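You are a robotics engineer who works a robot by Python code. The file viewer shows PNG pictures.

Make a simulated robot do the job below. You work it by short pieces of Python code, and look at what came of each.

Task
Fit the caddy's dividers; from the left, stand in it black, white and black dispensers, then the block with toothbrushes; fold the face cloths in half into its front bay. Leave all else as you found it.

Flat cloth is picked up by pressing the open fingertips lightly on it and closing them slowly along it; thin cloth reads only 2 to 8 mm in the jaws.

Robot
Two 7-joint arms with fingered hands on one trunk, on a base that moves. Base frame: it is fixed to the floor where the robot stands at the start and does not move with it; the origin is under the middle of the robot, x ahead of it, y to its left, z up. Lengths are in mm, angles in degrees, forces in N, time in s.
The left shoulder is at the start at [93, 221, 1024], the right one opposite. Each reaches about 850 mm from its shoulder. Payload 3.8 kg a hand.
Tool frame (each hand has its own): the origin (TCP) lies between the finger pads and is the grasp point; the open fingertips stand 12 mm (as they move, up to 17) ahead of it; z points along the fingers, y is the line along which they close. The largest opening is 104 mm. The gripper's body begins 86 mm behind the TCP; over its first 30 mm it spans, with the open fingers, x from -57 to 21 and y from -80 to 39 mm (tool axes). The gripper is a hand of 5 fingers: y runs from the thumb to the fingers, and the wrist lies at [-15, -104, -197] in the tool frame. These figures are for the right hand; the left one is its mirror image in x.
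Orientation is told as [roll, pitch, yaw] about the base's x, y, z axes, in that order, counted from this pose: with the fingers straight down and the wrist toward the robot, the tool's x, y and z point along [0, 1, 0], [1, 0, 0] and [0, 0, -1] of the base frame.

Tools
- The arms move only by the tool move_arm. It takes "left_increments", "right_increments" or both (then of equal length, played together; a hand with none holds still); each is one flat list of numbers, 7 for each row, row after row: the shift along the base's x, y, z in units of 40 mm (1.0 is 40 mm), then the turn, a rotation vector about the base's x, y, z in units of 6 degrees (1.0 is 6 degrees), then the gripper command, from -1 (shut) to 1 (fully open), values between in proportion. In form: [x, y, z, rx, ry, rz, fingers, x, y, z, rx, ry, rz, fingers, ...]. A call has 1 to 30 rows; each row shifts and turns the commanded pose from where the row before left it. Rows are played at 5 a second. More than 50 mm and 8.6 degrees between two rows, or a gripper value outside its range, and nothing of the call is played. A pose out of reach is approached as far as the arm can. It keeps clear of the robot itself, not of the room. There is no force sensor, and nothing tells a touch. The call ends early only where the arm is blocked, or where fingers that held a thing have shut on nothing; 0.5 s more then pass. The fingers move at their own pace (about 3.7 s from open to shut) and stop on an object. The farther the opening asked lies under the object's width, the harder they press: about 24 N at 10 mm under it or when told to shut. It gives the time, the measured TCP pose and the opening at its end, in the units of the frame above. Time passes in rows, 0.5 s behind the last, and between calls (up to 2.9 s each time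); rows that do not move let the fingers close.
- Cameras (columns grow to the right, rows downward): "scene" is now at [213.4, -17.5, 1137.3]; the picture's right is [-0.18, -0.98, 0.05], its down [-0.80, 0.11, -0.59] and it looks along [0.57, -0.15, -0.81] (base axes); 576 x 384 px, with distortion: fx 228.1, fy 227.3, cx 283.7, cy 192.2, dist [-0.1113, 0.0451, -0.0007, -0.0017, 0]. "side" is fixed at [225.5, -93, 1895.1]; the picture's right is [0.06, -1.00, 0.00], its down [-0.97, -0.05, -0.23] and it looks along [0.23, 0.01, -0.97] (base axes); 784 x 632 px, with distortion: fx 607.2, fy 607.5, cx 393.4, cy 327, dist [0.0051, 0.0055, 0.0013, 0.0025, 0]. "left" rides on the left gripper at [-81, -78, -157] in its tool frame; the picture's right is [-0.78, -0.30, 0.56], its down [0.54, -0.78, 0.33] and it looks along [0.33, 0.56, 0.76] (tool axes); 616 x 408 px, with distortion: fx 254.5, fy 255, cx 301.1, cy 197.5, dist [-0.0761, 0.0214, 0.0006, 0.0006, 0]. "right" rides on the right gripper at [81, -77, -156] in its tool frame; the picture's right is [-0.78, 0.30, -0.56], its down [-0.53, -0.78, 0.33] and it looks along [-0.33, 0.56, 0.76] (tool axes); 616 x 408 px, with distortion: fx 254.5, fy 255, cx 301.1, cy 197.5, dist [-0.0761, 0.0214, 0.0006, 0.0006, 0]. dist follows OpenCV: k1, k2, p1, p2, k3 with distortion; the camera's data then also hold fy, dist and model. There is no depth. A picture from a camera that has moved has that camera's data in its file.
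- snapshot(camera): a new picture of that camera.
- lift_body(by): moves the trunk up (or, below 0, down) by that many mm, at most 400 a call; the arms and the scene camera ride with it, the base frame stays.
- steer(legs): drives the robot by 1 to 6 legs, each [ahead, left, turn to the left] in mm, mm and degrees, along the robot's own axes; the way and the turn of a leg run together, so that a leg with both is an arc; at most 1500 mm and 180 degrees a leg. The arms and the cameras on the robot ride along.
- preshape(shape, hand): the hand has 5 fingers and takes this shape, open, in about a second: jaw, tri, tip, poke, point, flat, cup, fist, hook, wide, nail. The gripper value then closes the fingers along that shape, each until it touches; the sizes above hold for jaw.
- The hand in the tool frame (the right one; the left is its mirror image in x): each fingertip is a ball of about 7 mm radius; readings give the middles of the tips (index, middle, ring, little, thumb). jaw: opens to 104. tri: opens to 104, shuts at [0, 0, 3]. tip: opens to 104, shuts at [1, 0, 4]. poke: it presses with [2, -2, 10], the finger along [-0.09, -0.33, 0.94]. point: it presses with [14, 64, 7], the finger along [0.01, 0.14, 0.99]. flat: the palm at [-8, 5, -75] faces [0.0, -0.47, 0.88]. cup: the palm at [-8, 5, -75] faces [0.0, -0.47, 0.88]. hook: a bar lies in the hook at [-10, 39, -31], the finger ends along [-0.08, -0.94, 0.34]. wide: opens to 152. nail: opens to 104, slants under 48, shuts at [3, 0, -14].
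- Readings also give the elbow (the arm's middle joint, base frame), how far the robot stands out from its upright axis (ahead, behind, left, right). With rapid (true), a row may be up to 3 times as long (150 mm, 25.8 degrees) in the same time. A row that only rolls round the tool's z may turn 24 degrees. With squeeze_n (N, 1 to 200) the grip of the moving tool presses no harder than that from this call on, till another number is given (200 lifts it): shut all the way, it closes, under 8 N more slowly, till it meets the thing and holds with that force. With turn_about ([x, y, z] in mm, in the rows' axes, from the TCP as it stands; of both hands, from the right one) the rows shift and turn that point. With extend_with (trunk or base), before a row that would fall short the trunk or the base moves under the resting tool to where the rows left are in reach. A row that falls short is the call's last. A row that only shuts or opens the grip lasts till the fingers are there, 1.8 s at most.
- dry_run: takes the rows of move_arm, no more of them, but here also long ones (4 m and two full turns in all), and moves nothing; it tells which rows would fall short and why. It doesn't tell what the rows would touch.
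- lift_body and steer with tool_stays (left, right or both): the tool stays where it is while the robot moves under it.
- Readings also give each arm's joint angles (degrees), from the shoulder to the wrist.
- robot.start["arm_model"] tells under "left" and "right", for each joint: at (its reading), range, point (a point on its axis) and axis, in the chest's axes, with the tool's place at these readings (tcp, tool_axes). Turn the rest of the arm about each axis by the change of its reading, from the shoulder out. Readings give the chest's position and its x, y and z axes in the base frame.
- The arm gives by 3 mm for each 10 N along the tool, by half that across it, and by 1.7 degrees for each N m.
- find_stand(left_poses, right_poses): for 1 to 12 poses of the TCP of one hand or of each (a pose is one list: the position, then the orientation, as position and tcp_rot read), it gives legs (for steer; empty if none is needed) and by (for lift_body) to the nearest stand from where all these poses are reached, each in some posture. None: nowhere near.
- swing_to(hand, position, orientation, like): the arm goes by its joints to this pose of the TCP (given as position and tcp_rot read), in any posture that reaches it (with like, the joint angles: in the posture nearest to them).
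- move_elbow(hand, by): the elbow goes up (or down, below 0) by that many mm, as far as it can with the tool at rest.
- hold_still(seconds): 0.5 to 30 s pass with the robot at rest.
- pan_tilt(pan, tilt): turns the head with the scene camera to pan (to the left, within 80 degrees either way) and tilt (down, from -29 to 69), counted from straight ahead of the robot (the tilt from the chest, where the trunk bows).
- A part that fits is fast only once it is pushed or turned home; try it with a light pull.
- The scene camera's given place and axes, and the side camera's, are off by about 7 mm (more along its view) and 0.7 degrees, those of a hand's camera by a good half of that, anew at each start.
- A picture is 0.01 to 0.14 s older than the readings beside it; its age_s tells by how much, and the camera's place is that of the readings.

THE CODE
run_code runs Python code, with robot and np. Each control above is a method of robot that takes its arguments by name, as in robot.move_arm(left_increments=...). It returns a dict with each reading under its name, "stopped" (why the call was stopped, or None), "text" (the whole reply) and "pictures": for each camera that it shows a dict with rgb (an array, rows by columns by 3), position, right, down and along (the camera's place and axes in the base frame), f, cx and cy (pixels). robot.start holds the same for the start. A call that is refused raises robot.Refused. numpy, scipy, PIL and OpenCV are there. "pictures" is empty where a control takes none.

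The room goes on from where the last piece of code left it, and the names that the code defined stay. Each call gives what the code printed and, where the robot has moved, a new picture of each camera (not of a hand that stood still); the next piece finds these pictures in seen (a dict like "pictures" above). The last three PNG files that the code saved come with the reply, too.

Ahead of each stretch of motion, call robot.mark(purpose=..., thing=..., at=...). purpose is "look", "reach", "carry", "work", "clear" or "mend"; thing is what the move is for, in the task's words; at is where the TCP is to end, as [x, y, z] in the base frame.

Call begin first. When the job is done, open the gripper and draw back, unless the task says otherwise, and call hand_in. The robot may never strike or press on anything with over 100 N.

Request:
begin()

```text
The code runs in /workdir/runs/start0.
time_s: 0.0
left_position: [461.4, 170.8, 987.0]
left_tcp_rot: [-0.1, -0.4, 0.1]
left_width: 103.7
left_shape: jaw
left_fingertips: [[-5.9, 58.0, 3.2], [10.9, 59.1, 3.7], [27.9, 60.8, 0.0], [42.5, 57.4, -18.8], [-0.4, -58.3, 2.1]]
left_joint angles: [111.2, 62.5, -61.6, 131.8, 77.9, -98.4, 64.8]
left_elbow: [250.0, 468.1, 1050.0]
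right_position: [444.2, -311.2, 1026.6]
right_tcp_rot: [0.3, 0.1, -0.4]
right_width: 103.7
right_shape: jaw
right_fingertips: [[6.5, 57.7, 2.9], [-11.1, 58.7, 3.8], [-28.1, 59.0, 0.5], [-43.3, 56.9, -18.7], [-1.0, -59.8, 1.5]]
right_joint angles: [44.3, 111.8, 3.8, 126.3, 104.1, -72.5, 37.2]
right_elbow: [68.9, -491.9, 1136.0]
trunk travel left (down, up): [-119.0, 338.0]
robot x, y, heading: [1.1, 1.5, -0.1]
stands out: [540.0, 320.0, 540.0, 570.0]
chest position: [55.1, -0.0, 1035.9]
chest axes: [[0.9561, 0.0, -0.2929], [0.0, 1.0, 0.0], [0.2929, 0.0, 0.9561]]
head pan, tilt: [-10.8, 37.3]
at 0 s; pictures: scene, right, left, side
```

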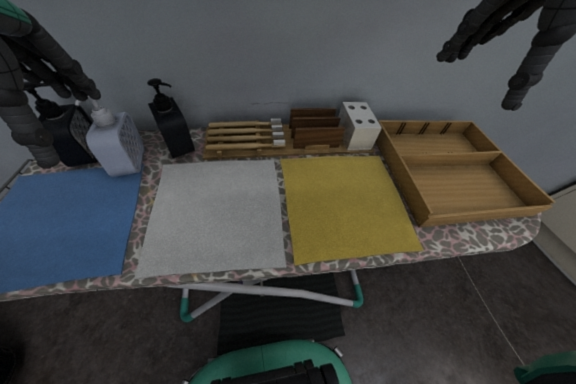

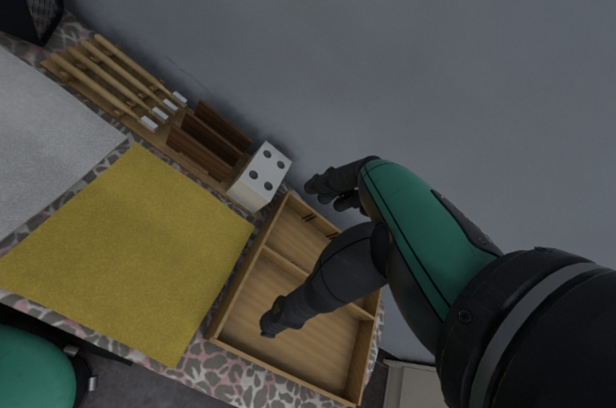

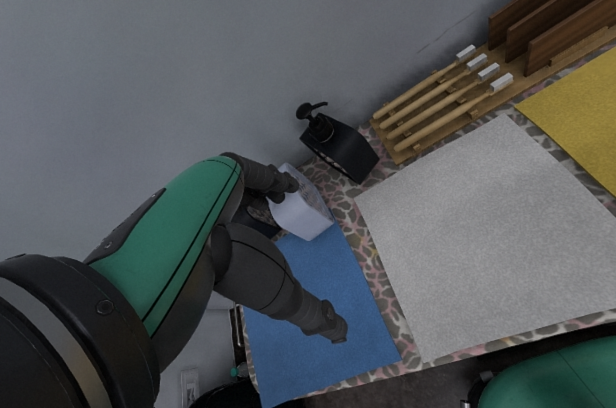

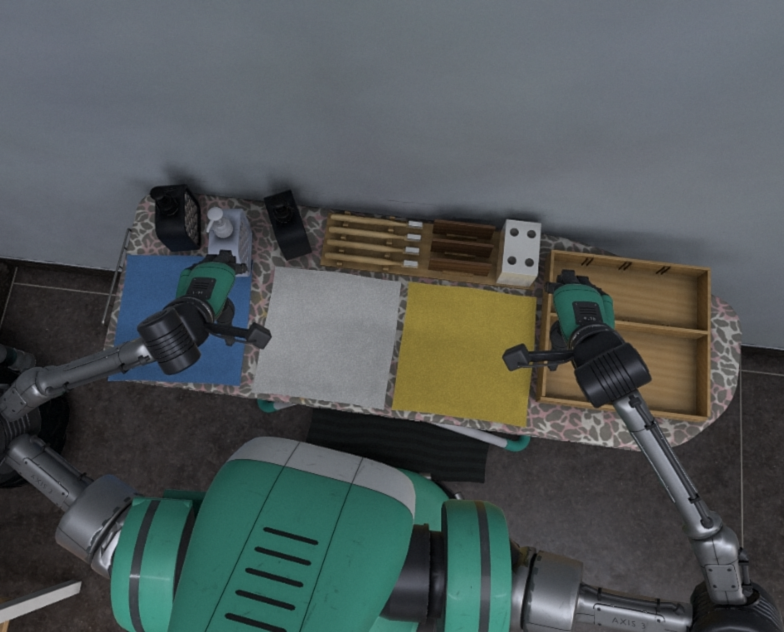

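```python
import numpy as np, cv2
from PIL import Image
S=robot.start
print(S.keys())
print(S['text'] if 'text' in S else '')
for k,v in S['pictures'].items():
    print(k,{a:(b if a!='rgb' else b.shape) for a,b in v.items()})
print(S['arm_model'])
def crop(pic,box,s=4,name='c.png'):
    im=Image.fromarray(pic['rgb']).crop(box)
    im=im.resize((int(im.width*s),int(im.height*s)),Image.BICUBIC)
    im.save(name)
P=S['pictures']
crop(P['side'],(90,160,450,440),4,'a.png')
crop(P['side'],(400,180,760,460),4,'b.png')
crop(P['scene'],(180,80,576,280),4,'c.png')
```

```text
dict_keys(['stopped', 'text', 'time_s', 'left_position', 'left_tcp_rot', 'left_width', 'left_shape', 'left_fingertips', 'left_joint angles', 'left_elbow', 'right_position', 'right_tcp_rot', 'right_width', 'right_shape', 'right_fingertips', 'right_joint angles', 'right_elbow', 'trunk travel left (down, up)', 'robot x, y, heading', 'stands out', 'chest position', 'chest axes', 'head pan, tilt', 'pictures', 'arm_model'])
time_s: 0.0
left_position: [461.4, 170.8, 987.0]
left_tcp_rot: [-0.1, -0.4, 0.1]
left_width: 103.7
left_shape: jaw
left_fingertips: [[-5.9, 58.0, 3.2], [10.9, 59.1, 3.7], [27.9, 60.8, 0.0], [42.5, 57.4, -18.8], [-0.4, -58.3, 2.1]]
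left_joint angles: [111.2, 62.5, -61.6, 131.8, 77.9, -98.4, 64.8]
left_elbow: [250.0, 468.1, 1050.0]
right_position: [444.2, -311.2, 1026.6]
right_tcp_rot: [0.3, 0.1, -0.4]
right_width: 103.7
right_shape: jaw
right_fingertips: [[6.5, 57.7, 2.9], [-11.1, 58.7, 3.8], [-28.1, 59.0, 0.5], [-43.3, 56.9, -18.7], [-1.0, -59.8, 1.5]]
right_joint angles: [44.3, 111.8, 3.8, 126.3, 104.1, -72.5, 37.2]
right_elbow: [68.9, -491.9, 1136.0]
trunk travel left (down, up): [-119.0, 338.0]
robot x, y, heading: [1.1, 1.5, -0.1]
stands out: [540.0, 320.0, 540.0, 570.0]
chest position: [55.1, -0.0, 1035.9]
chest axes: [[0.9561, 0.0, -0.2929], [0.0, 1.0, 0.0], [0.2929, 0.0, 0.9561]]
head pan, tilt: [-10.8, 37.3]
scene {'position': array([ 213.4,  -17.5, 1137.3]), 'right': array([-0.179 , -0.9823,  0.0548]), 'down': array([-0.802 ,  0.1134, -0.5865]), 'along': array([ 0.5699, -0.149 , -0.8081]), 'f': 228.1, 'cx': 283.7, 'cy': 192.2, 'fy': 227.3, 'dist': array([-0.1113,  0.0451, -0.0007, -0.0017,  0.    ]), 'model': 'radial', 'age_s': 0.04, 'rgb': (384, 576, 3)}
right {'position': array([ 368.7, -231. , 1182.6]), 'right': array([ 0.2919, -0.7812,  0.5519]), 'down': array([-0.7816, -0.5274, -0.3331]), 'along': array([ 0.5512, -0.3341, -0.7645]), 'f': 254.5, 'cx': 301.1, 'cy': 197.5, 'fy': 255.0, 'dist': array([-0.0761,  0.0214,  0.0006,  0.0006,  0.    ]), 'model': 'radial', 'age_s': 0.04, 'rgb': (408, 616, 3)}
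left {'position': array([ 382.4,   89.6, 1142.7]), 'right': array([-0.2914, -0.7778, -0.5569]), 'down': array([-0.7757,  0.5328, -0.3383]), 'along': array([ 0.5598,  0.3335, -0.7586]), 'f': 254.5, 'cx': 301.1, 'cy': 197.5, 'fy': 255.0, 'dist': array([-0.0761,  0.0214,  0.0006,  0.0006,  0.    ]), 'model': 'radial', 'age_s': 0.031, 'rgb': (408, 616, 3)}
side {'position': array([ 225.5,  -93. , 1895.1]), 'right': array([ 0.0556, -0.9985,  0.    ]), 'down': array([-0.9707, -0.054 , -0.234 ]), 'along': array([ 0.2336,  0.013 , -0.9722]), 'f': 607.2, 'cx': 393.4, 'cy': 327.0, 'fy': 607.5, 'dist': array([0.0051, 0.0055, 0.0013, 0.0025, 0.    ]), 'model': 'radial', 'age_s': 0.077, 'rgb': (632, 784, 3)}
{'left': {'at': [111.24, 62.46, -61.59, 131.83, 77.9, -98.45, 64.84], 'range': [[-66.0, 170.0], [-23.0, 147.0], [-147.0, 147.0], [2.0, 144.0], [-164.0, 164.0], [-115.0, 115.0], [-172.0, 172.0]], 'point': [[39.7, 152.1, 0.2], [39.7, 221.1, 0.2], [77.4, 298.8, 14.9], [181.9, 468.0, 70.6], [215.5, 385.7, 133.7], [243.6, 186.2, 229.4], [288.3, 186.2, 197.4]], 'axis': [[0.0, -1.0, 0.0], [-0.3625, 0.0, 0.932], [-0.4309, -0.8867, -0.1676], [0.712, -0.22, -0.6668], [-0.1257, 0.8944, -0.4293], [-0.5262, -0.427, -0.7354], [-0.8134, 0.0006, 0.5817]], 'slides': [False, False, False, False, False, False, False], 'tcp': [402.3, 171.0, 72.6], 'tool_axes': [[-0.0007, 1.0, -0.002], [0.9541, 0.0012, 0.2995], [0.2995, -0.0017, -0.9541]]}, 'right': {'at': [44.31, 111.79, 3.82, 126.27, 104.12, -72.45, 37.2], 'range': [[-66.0, 170.0], [-23.0, 147.0], [-147.0, 147.0], [2.0, 144.0], [-164.0, 164.0], [-115.0, 115.0], [-172.0, 172.0]], 'point': [[39.7, -152.1, 0.2], [39.7, -221.1, 0.2], [16.9, -302.4, 23.5], [-16.3, -491.5, 99.7], [62.1, -453.5, 165.2], [217.0, -326.5, 263.5], [261.4, -326.5, 231.1]], 'axis':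 [[0.0, -1.0, 0.0], [-0.7154, 0.0, -0.6987], [-0.2594, -0.9285, 0.2656], [-0.6949, 0.3705, 0.6163], [0.6942, 0.5692, 0.4405], [0.3515, -0.8022, 0.4826], [0.8082, -0.0001, -0.5889]], 'slides': [False, False, False, False, False, False, False], 'tcp': [374.4, -311.2, 105.3], 'tool_axes': [[0.0057, 1.0, 0.0076], [0.9567, -0.0077, 0.291], [0.2911, 0.0056, -0.9567]]}}
at 0 s; pictures: a.png, b.png, c.png
```

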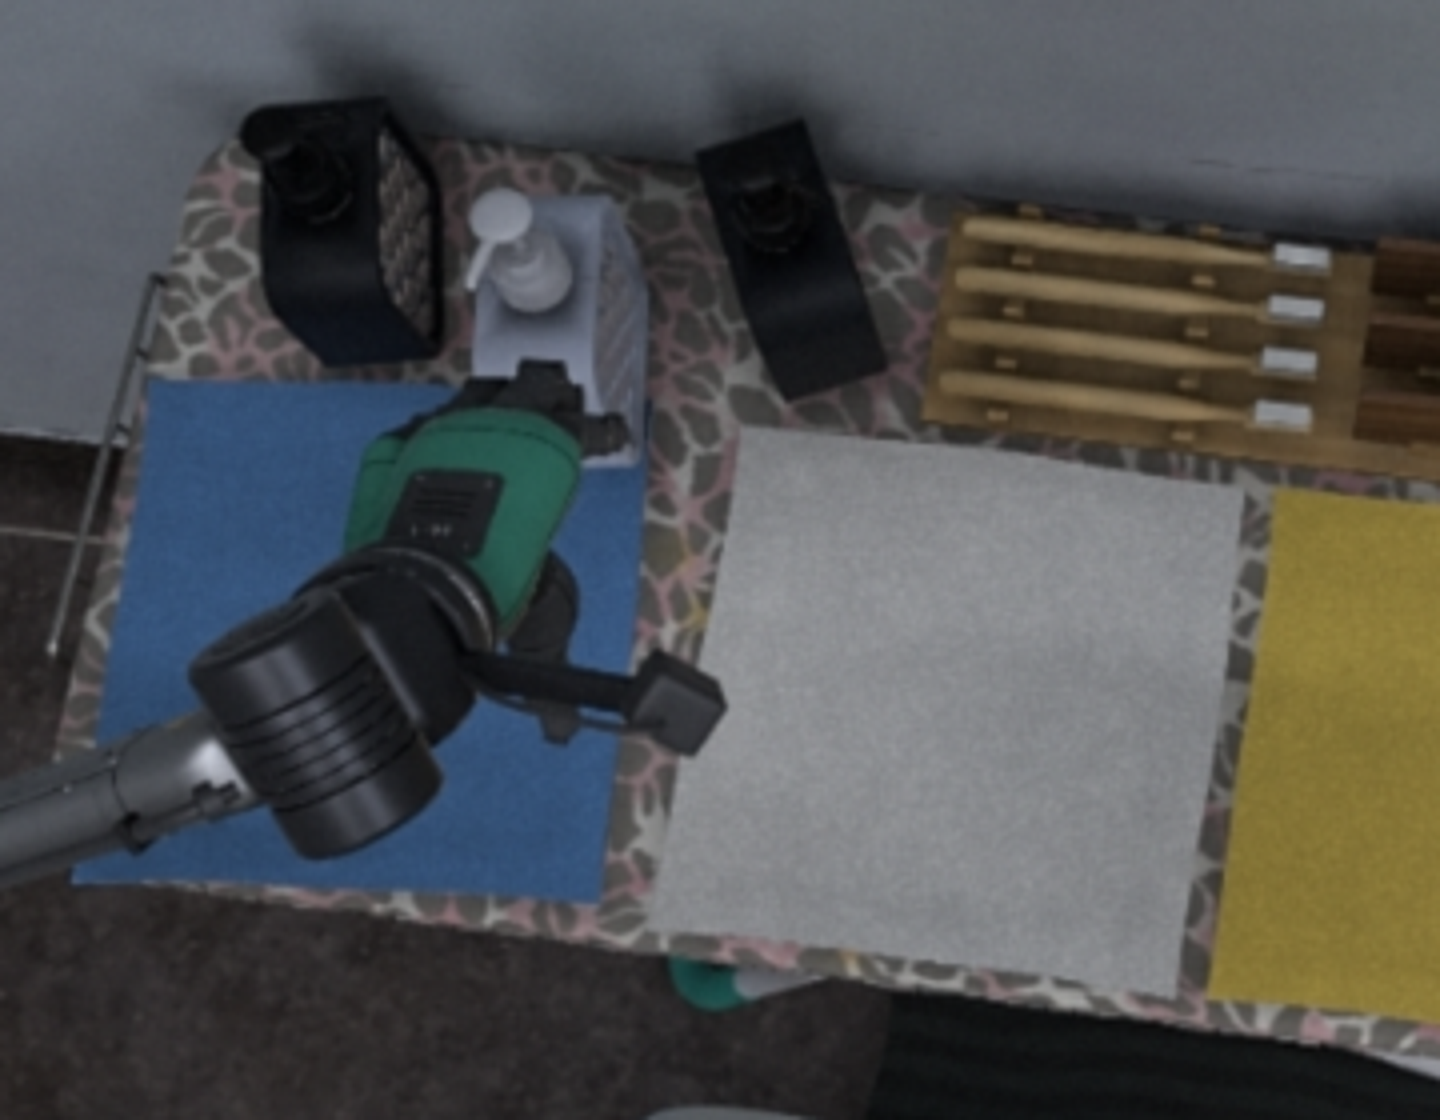

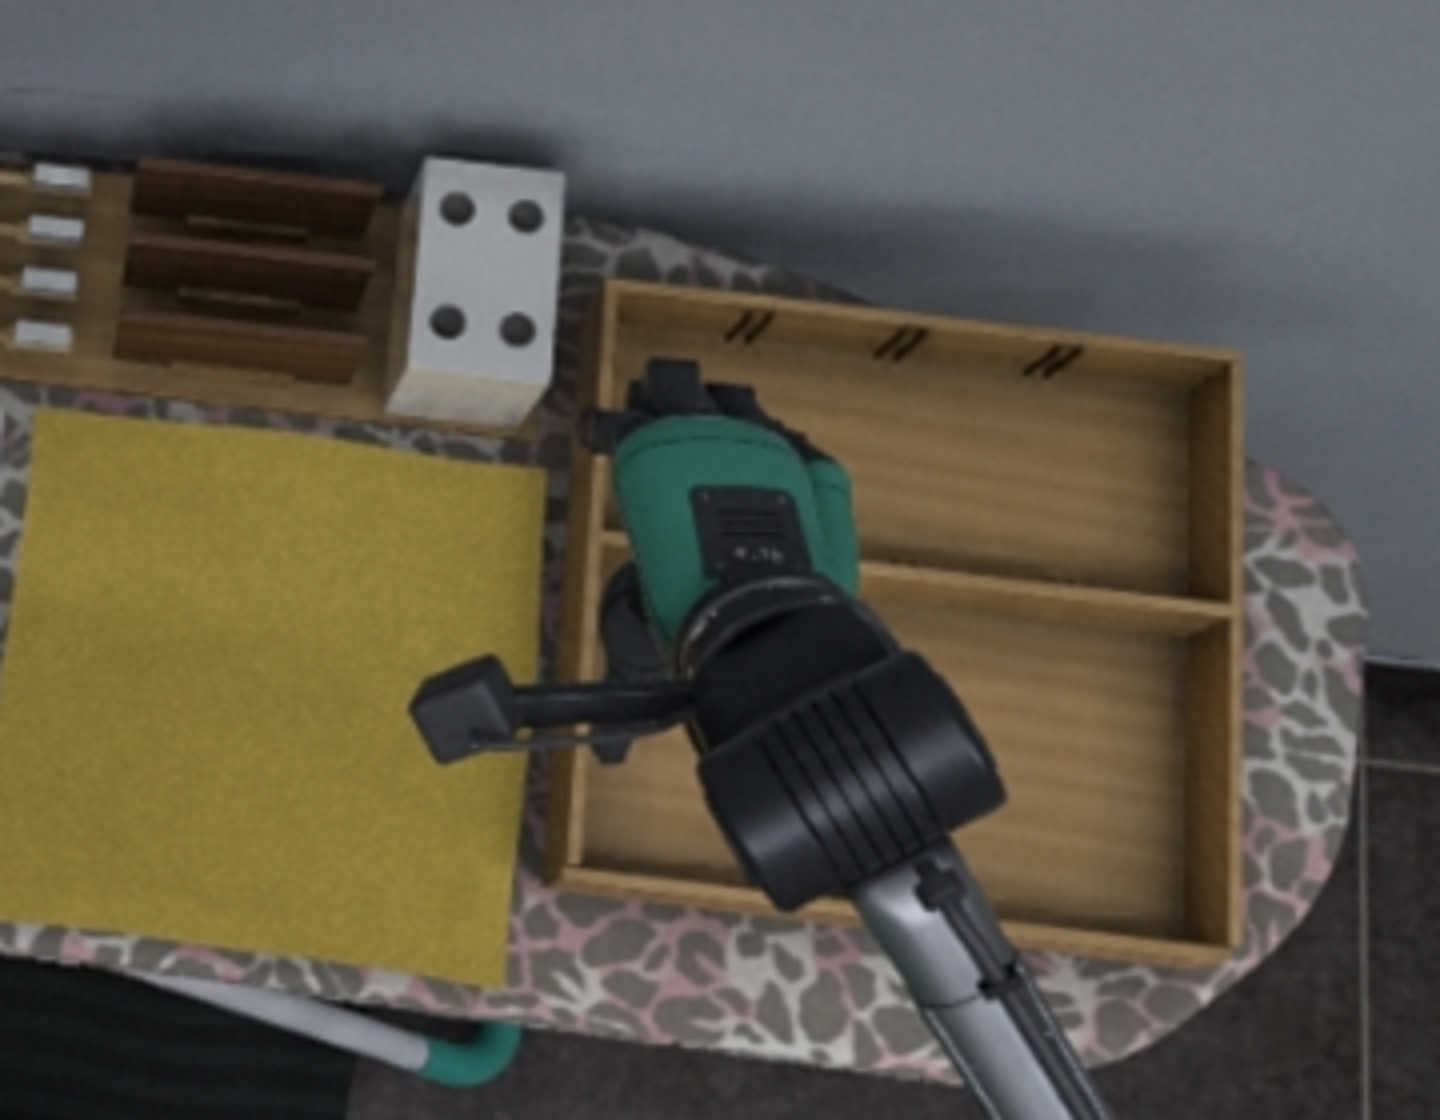

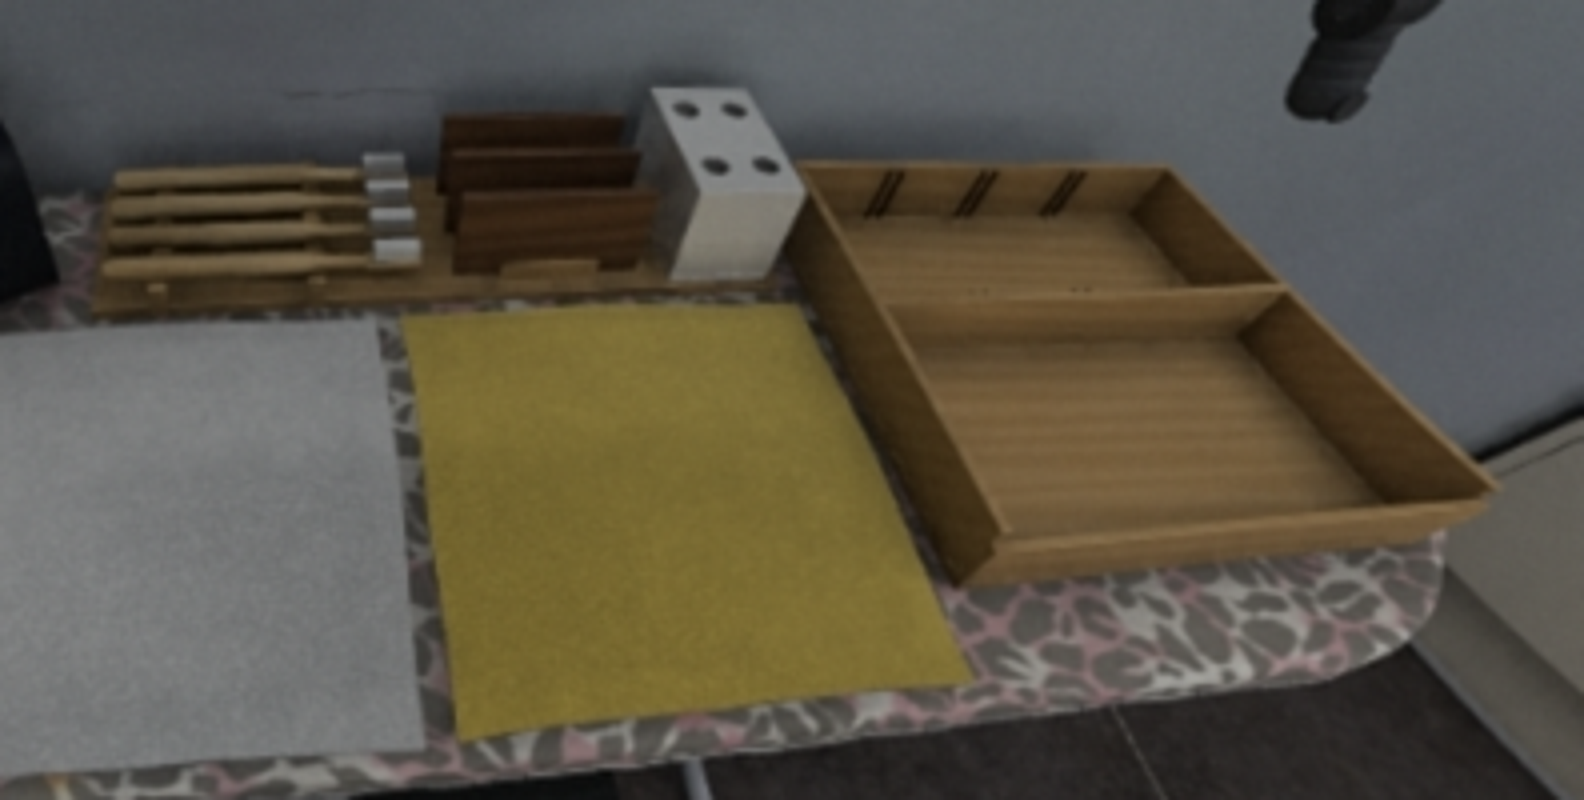

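```python
import copy
def snap(cam,n=6):
    acc=None
    for i in range(n):
        r=robot.snapshot(camera=cam)
        p=r['pictures'][cam]
        acc=p['rgb'].astype(np.float32) if acc is None else acc+p['rgb']
    p=dict(p); p['rgb']=np.clip(acc/n,0,255).astype(np.uint8); p['rgbf']=acc/n
    return p
def Rcam(p):
    R=np.array([p['right'],p['down'],p['along']],float)
    u,s,vt=np.linalg.svd(R); return u@vt
def Kmat(p): return np.array([[p['f'],0,p['cx']],[0,p.get('fy',p['f']),p['cy']],[0,0,1.]])
def proj(p,X):
    X=np.atleast_2d(np.array(X,float))
    Xc=(X-p['position'])@Rcam(p).T
    uv,_=cv2.projectPoints(Xc,np.zeros(3),np.zeros(3),Kmat(p),np.array(p['dist'],float))
    return uv.reshape(-1,2)
def ray(p,uv):
    n=cv2.undistortPointsIter(np.array([[uv]],float),Kmat(p),np.array(p['dist'],float),None,None,(3,100,1e-9)).ravel()
    d=Rcam(p).T@np.array([n[0],n[1],1.]); return d/np.linalg.norm(d)
def onz(p,uv,z):
    d=ray(p,uv); return p['position']+d*(z-p['position'][2])/d[2]
def tri(obs):
    A=np.zeros((3,3));b=np.zeros(3)
    for p,uv in obs:
        d=ray(p,uv);M=np.eye(3)-np.outer(d,d);w=1
        A+=M;b+=M@p['position']
    X=np.linalg.solve(A,b)
    return X,[np.round(proj(p,X)[0]-uv,1) for p,uv in obs]
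from PIL import ImageDraw
def view(p,box,s,name,gain=1.0,gamma=1.0,pts=None,lines=None,grid=10):
    a=p.get('rgbf',p['rgb']).astype(np.float32)
    a=np.clip((a/255*gain),0,1)**gamma*255
    x0,y0,x1,y1=box
    M=np.array([[s,0,-(x0)*s],[0,s,-(y0)*s]],float)
    # picture px (u,v) (centre convention) -> out px ((u-x0)*s,(v-y0)*s)
    o=cv2.warpAffine(a,M,(int((x1-x0)*s),int((y1-y0)*s)),flags=cv2.INTER_CUBIC)
    im=Image.fromarray(np.clip(o,0,255).astype(np.uint8)); d=ImageDraw.Draw(im)
    if grid:
        for u in range(int(np.ceil(x0/grid)*grid),x1,grid):
            d.line([((u-x0)*s,0),((u-x0)*s,8)],fill=(255,255,0)); d.text(((u-x0)*s+2,8),str(u),fill=(255,255,0))
        for v in range(int(np.ceil(y0/grid)*grid),y1,grid):
            d.line([(0,(v-y0)*s),(8,(v-y0)*s)],fill=(255,255,0)); d.text((10,(v-y0)*s-5),str(v),fill=(255,255,0))
    if pts is not None:
        for u,v in pts:
            x,y=(u-x0)*s,(v-y0)*s; d.ellipse([x-2,y-2,x+2,y+2],fill=(255,0,0))
    if lines is not None:
        for L in lines:
            d.line([((u-x0)*s,(v-y0)*s) for u,v in L],fill=(0,255,255))
    im.save(name)
P0={c:snap(c,8) for c in ['scene','side','left','right']}
view(P0['right'],(20,20,320,240),5,'a.png',1.5,0.8)
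view(P0['right'],(170,170,410,408),5,'b.png',1.5,0.8)
view(P0['left'],(340,0,616,200),5,'c.png',1.5,0.8)
```

```text
at 0 s; pictures: a.png, b.png, c.png
```

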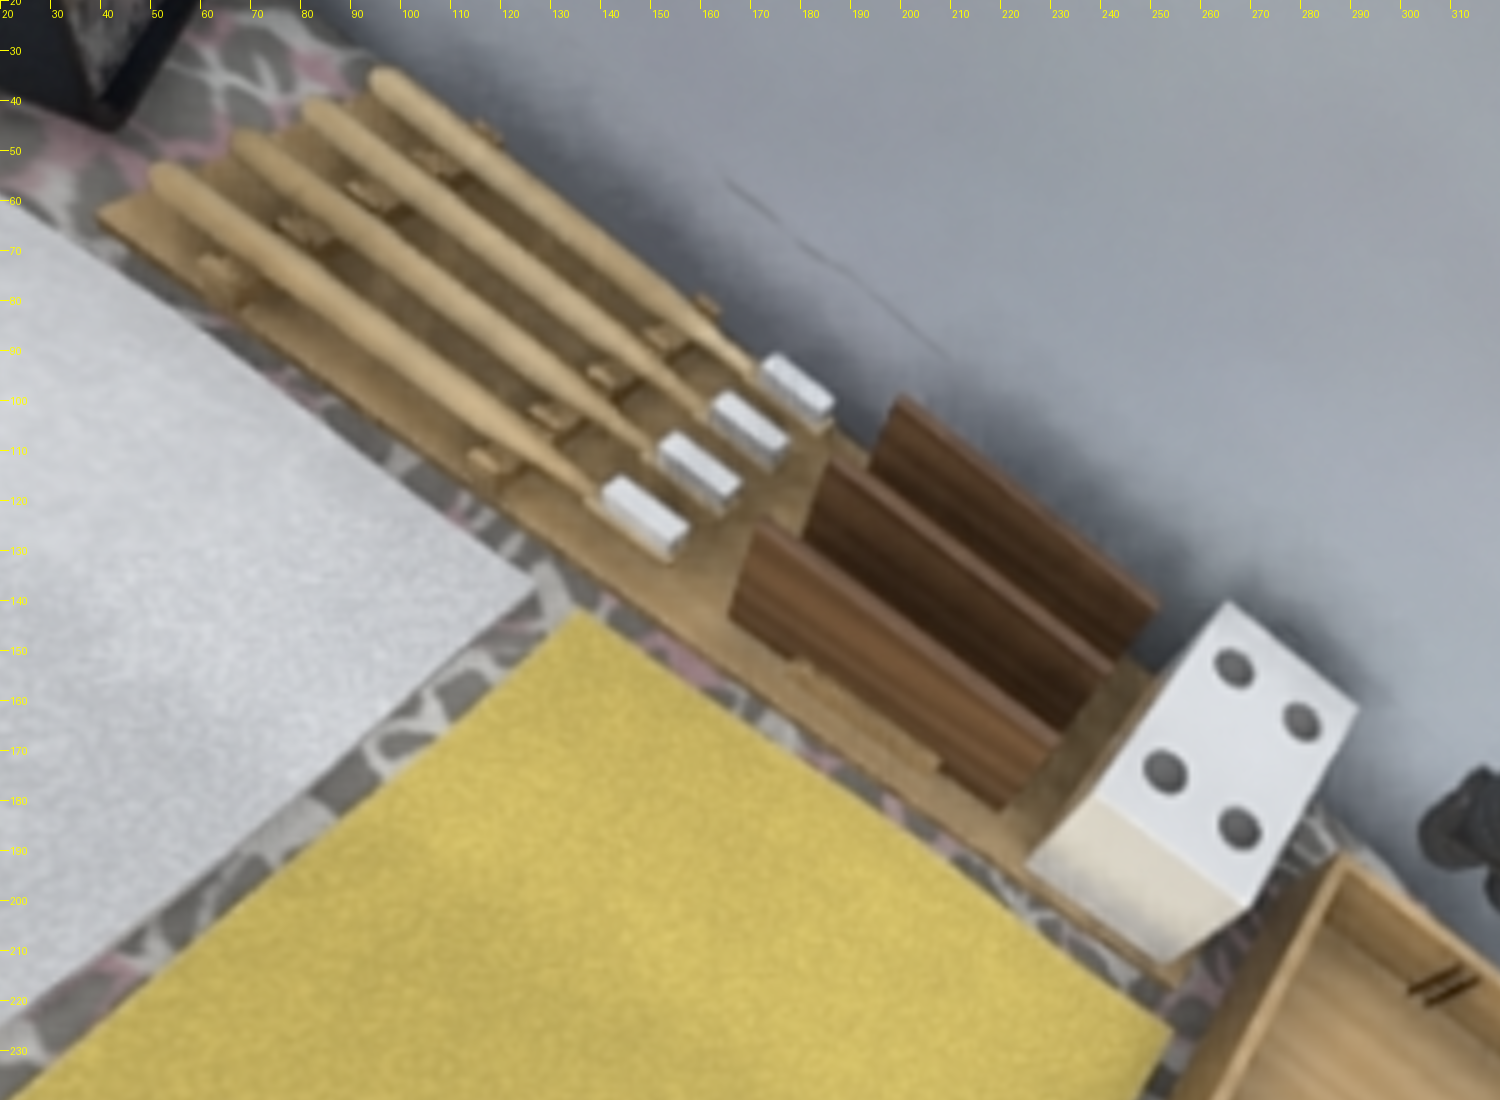

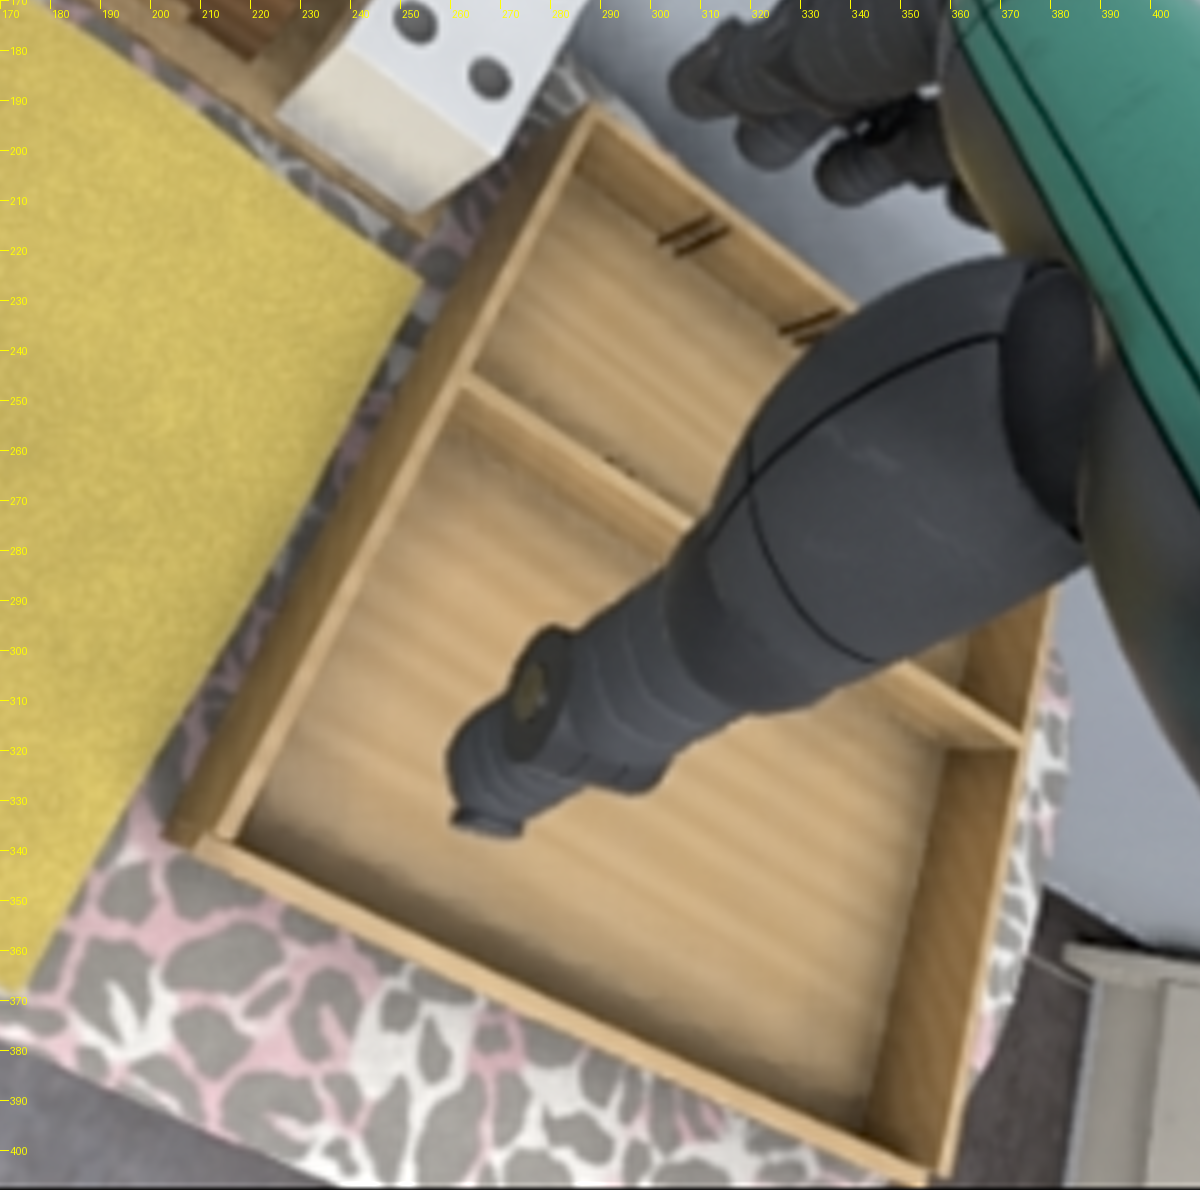

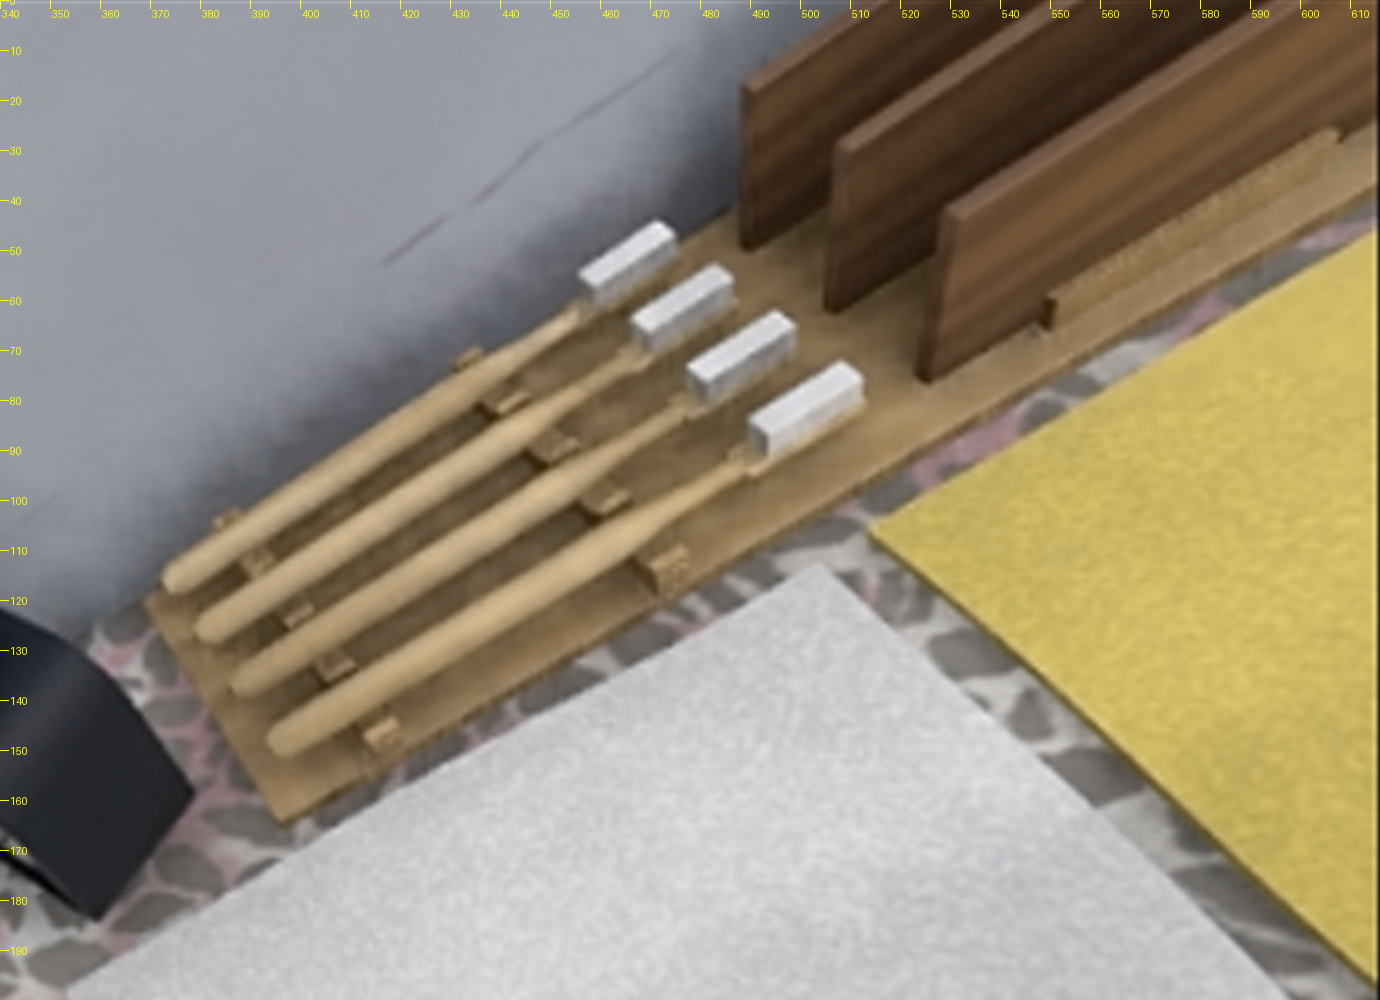

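```python
view(P0['side'],(310,195,560,300),6,'a.png',1.5,0.8)
view(P0['side'],(520,230,740,440),6,'b.png',1.5,0.8)
view(P0['scene'],(195,90,395,180),8,'c.png',1.6,0.8)
```

```text
at 0 s; pictures: a.png, b.png, c.png
```

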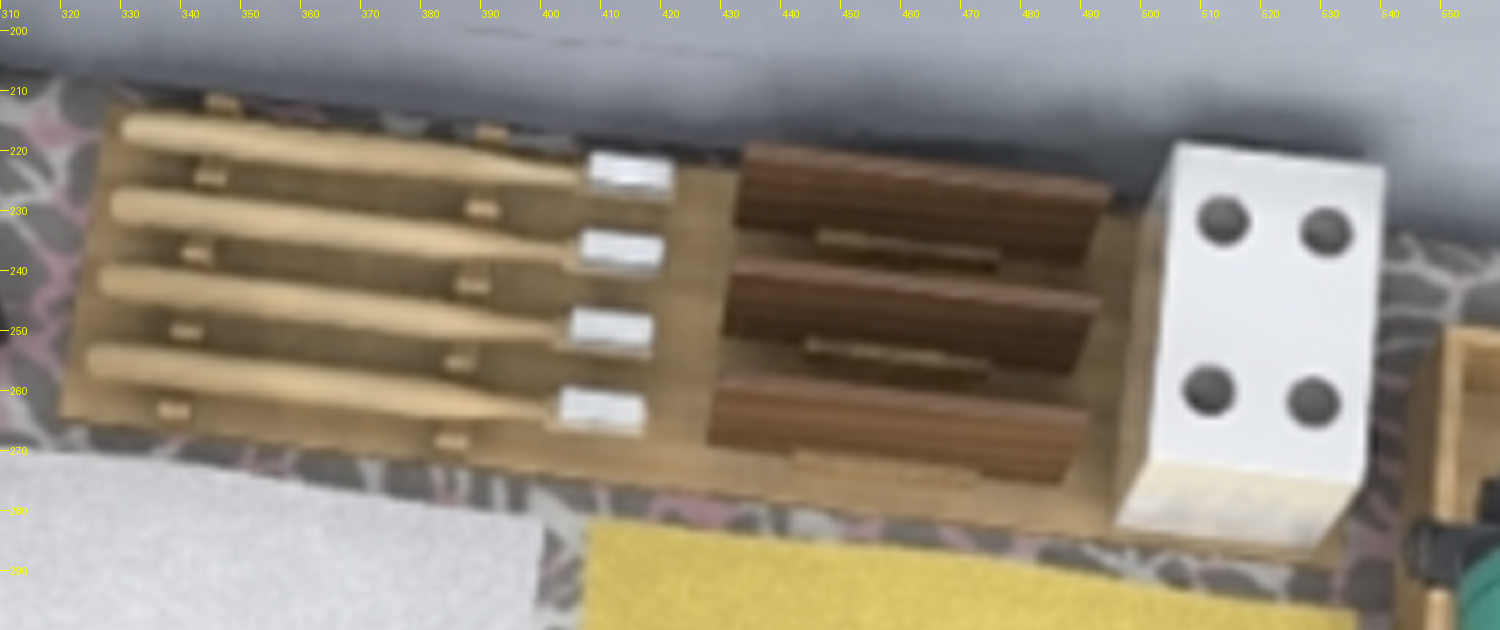

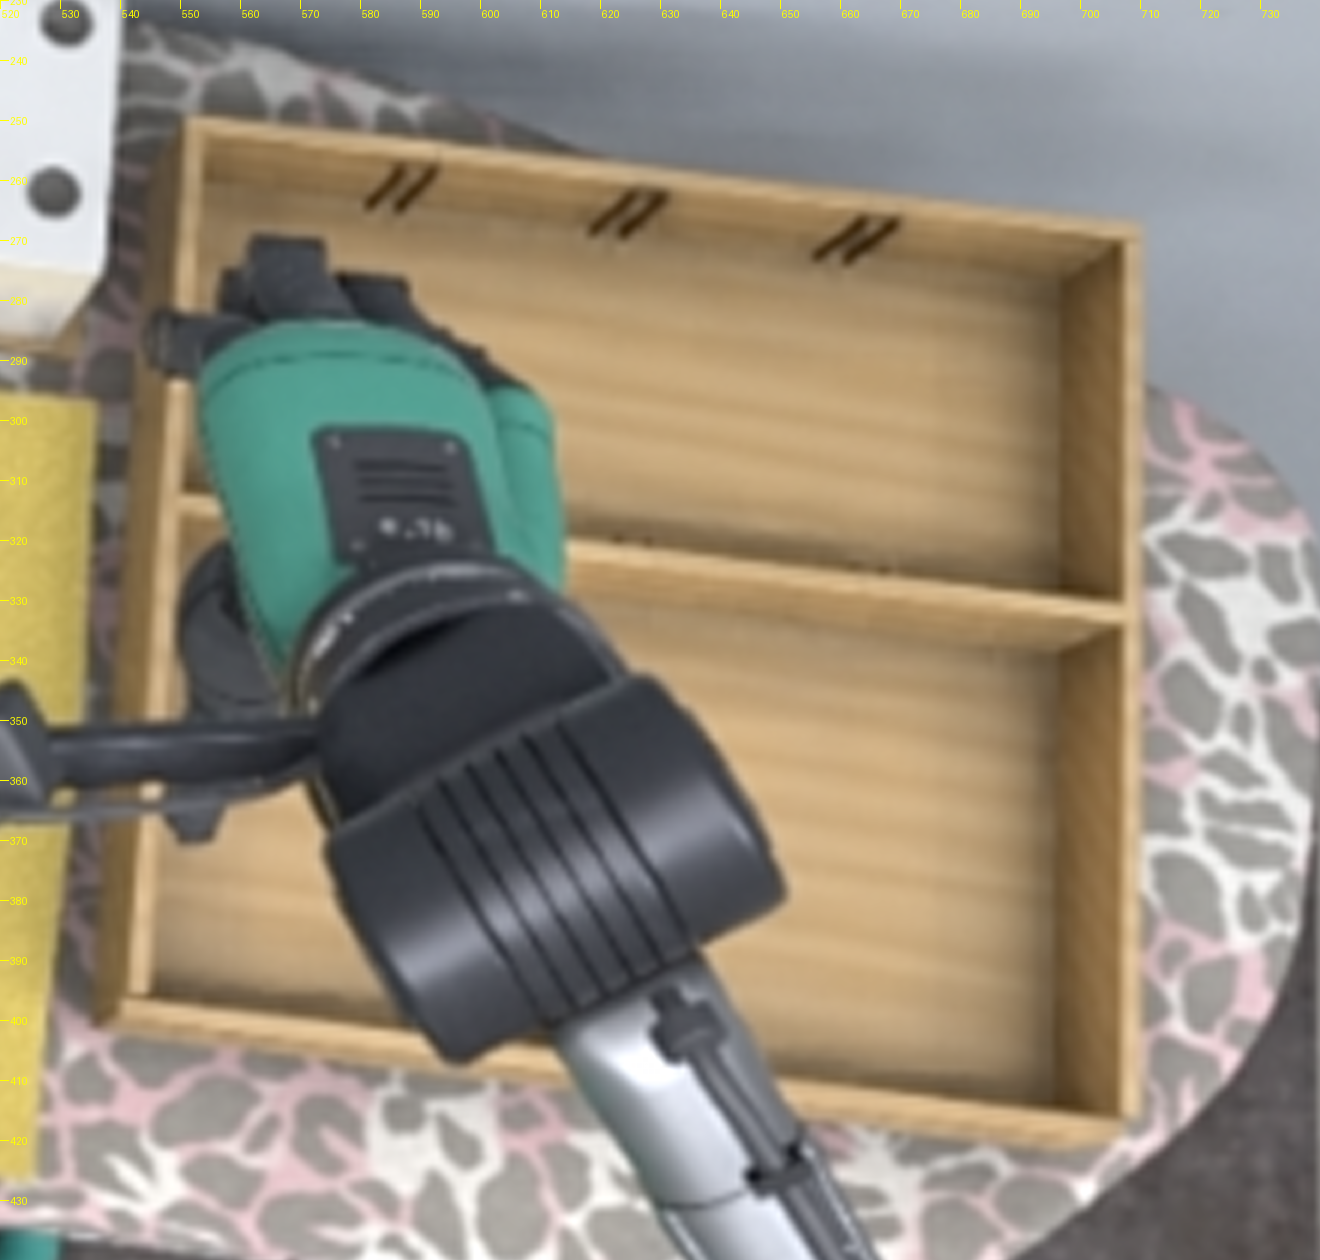

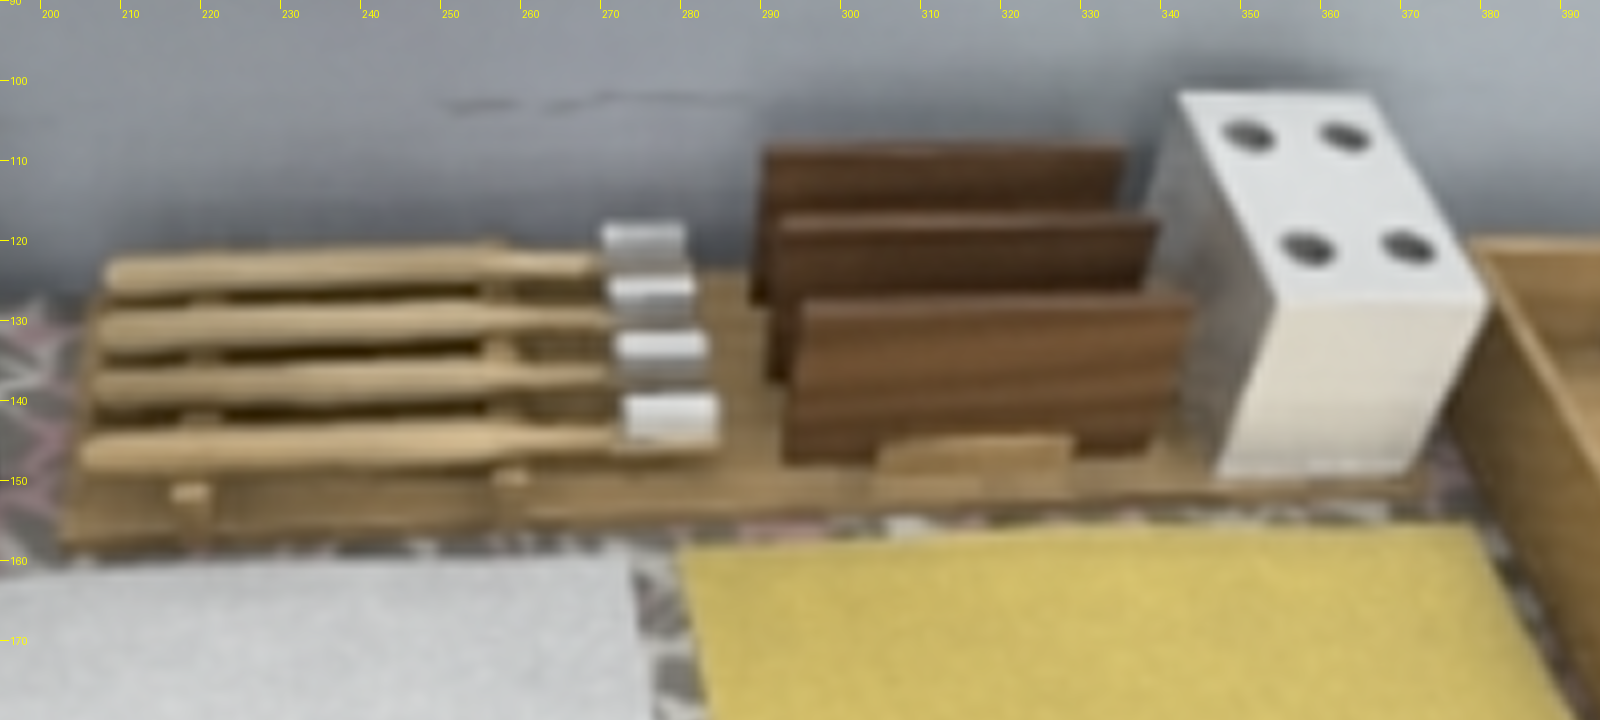

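```python
view(P0['scene'],(370,105,570,240),8,'a.png',1.6,0.8)
view(P0['scene'],(0,60,210,200),7,'b.png',2.2,0.7)
view(P0['left'],(220,90,400,260),7,'c.png',2.2,0.7)
```

```text
at 0 s; pictures: a.png, b.png, c.png
```

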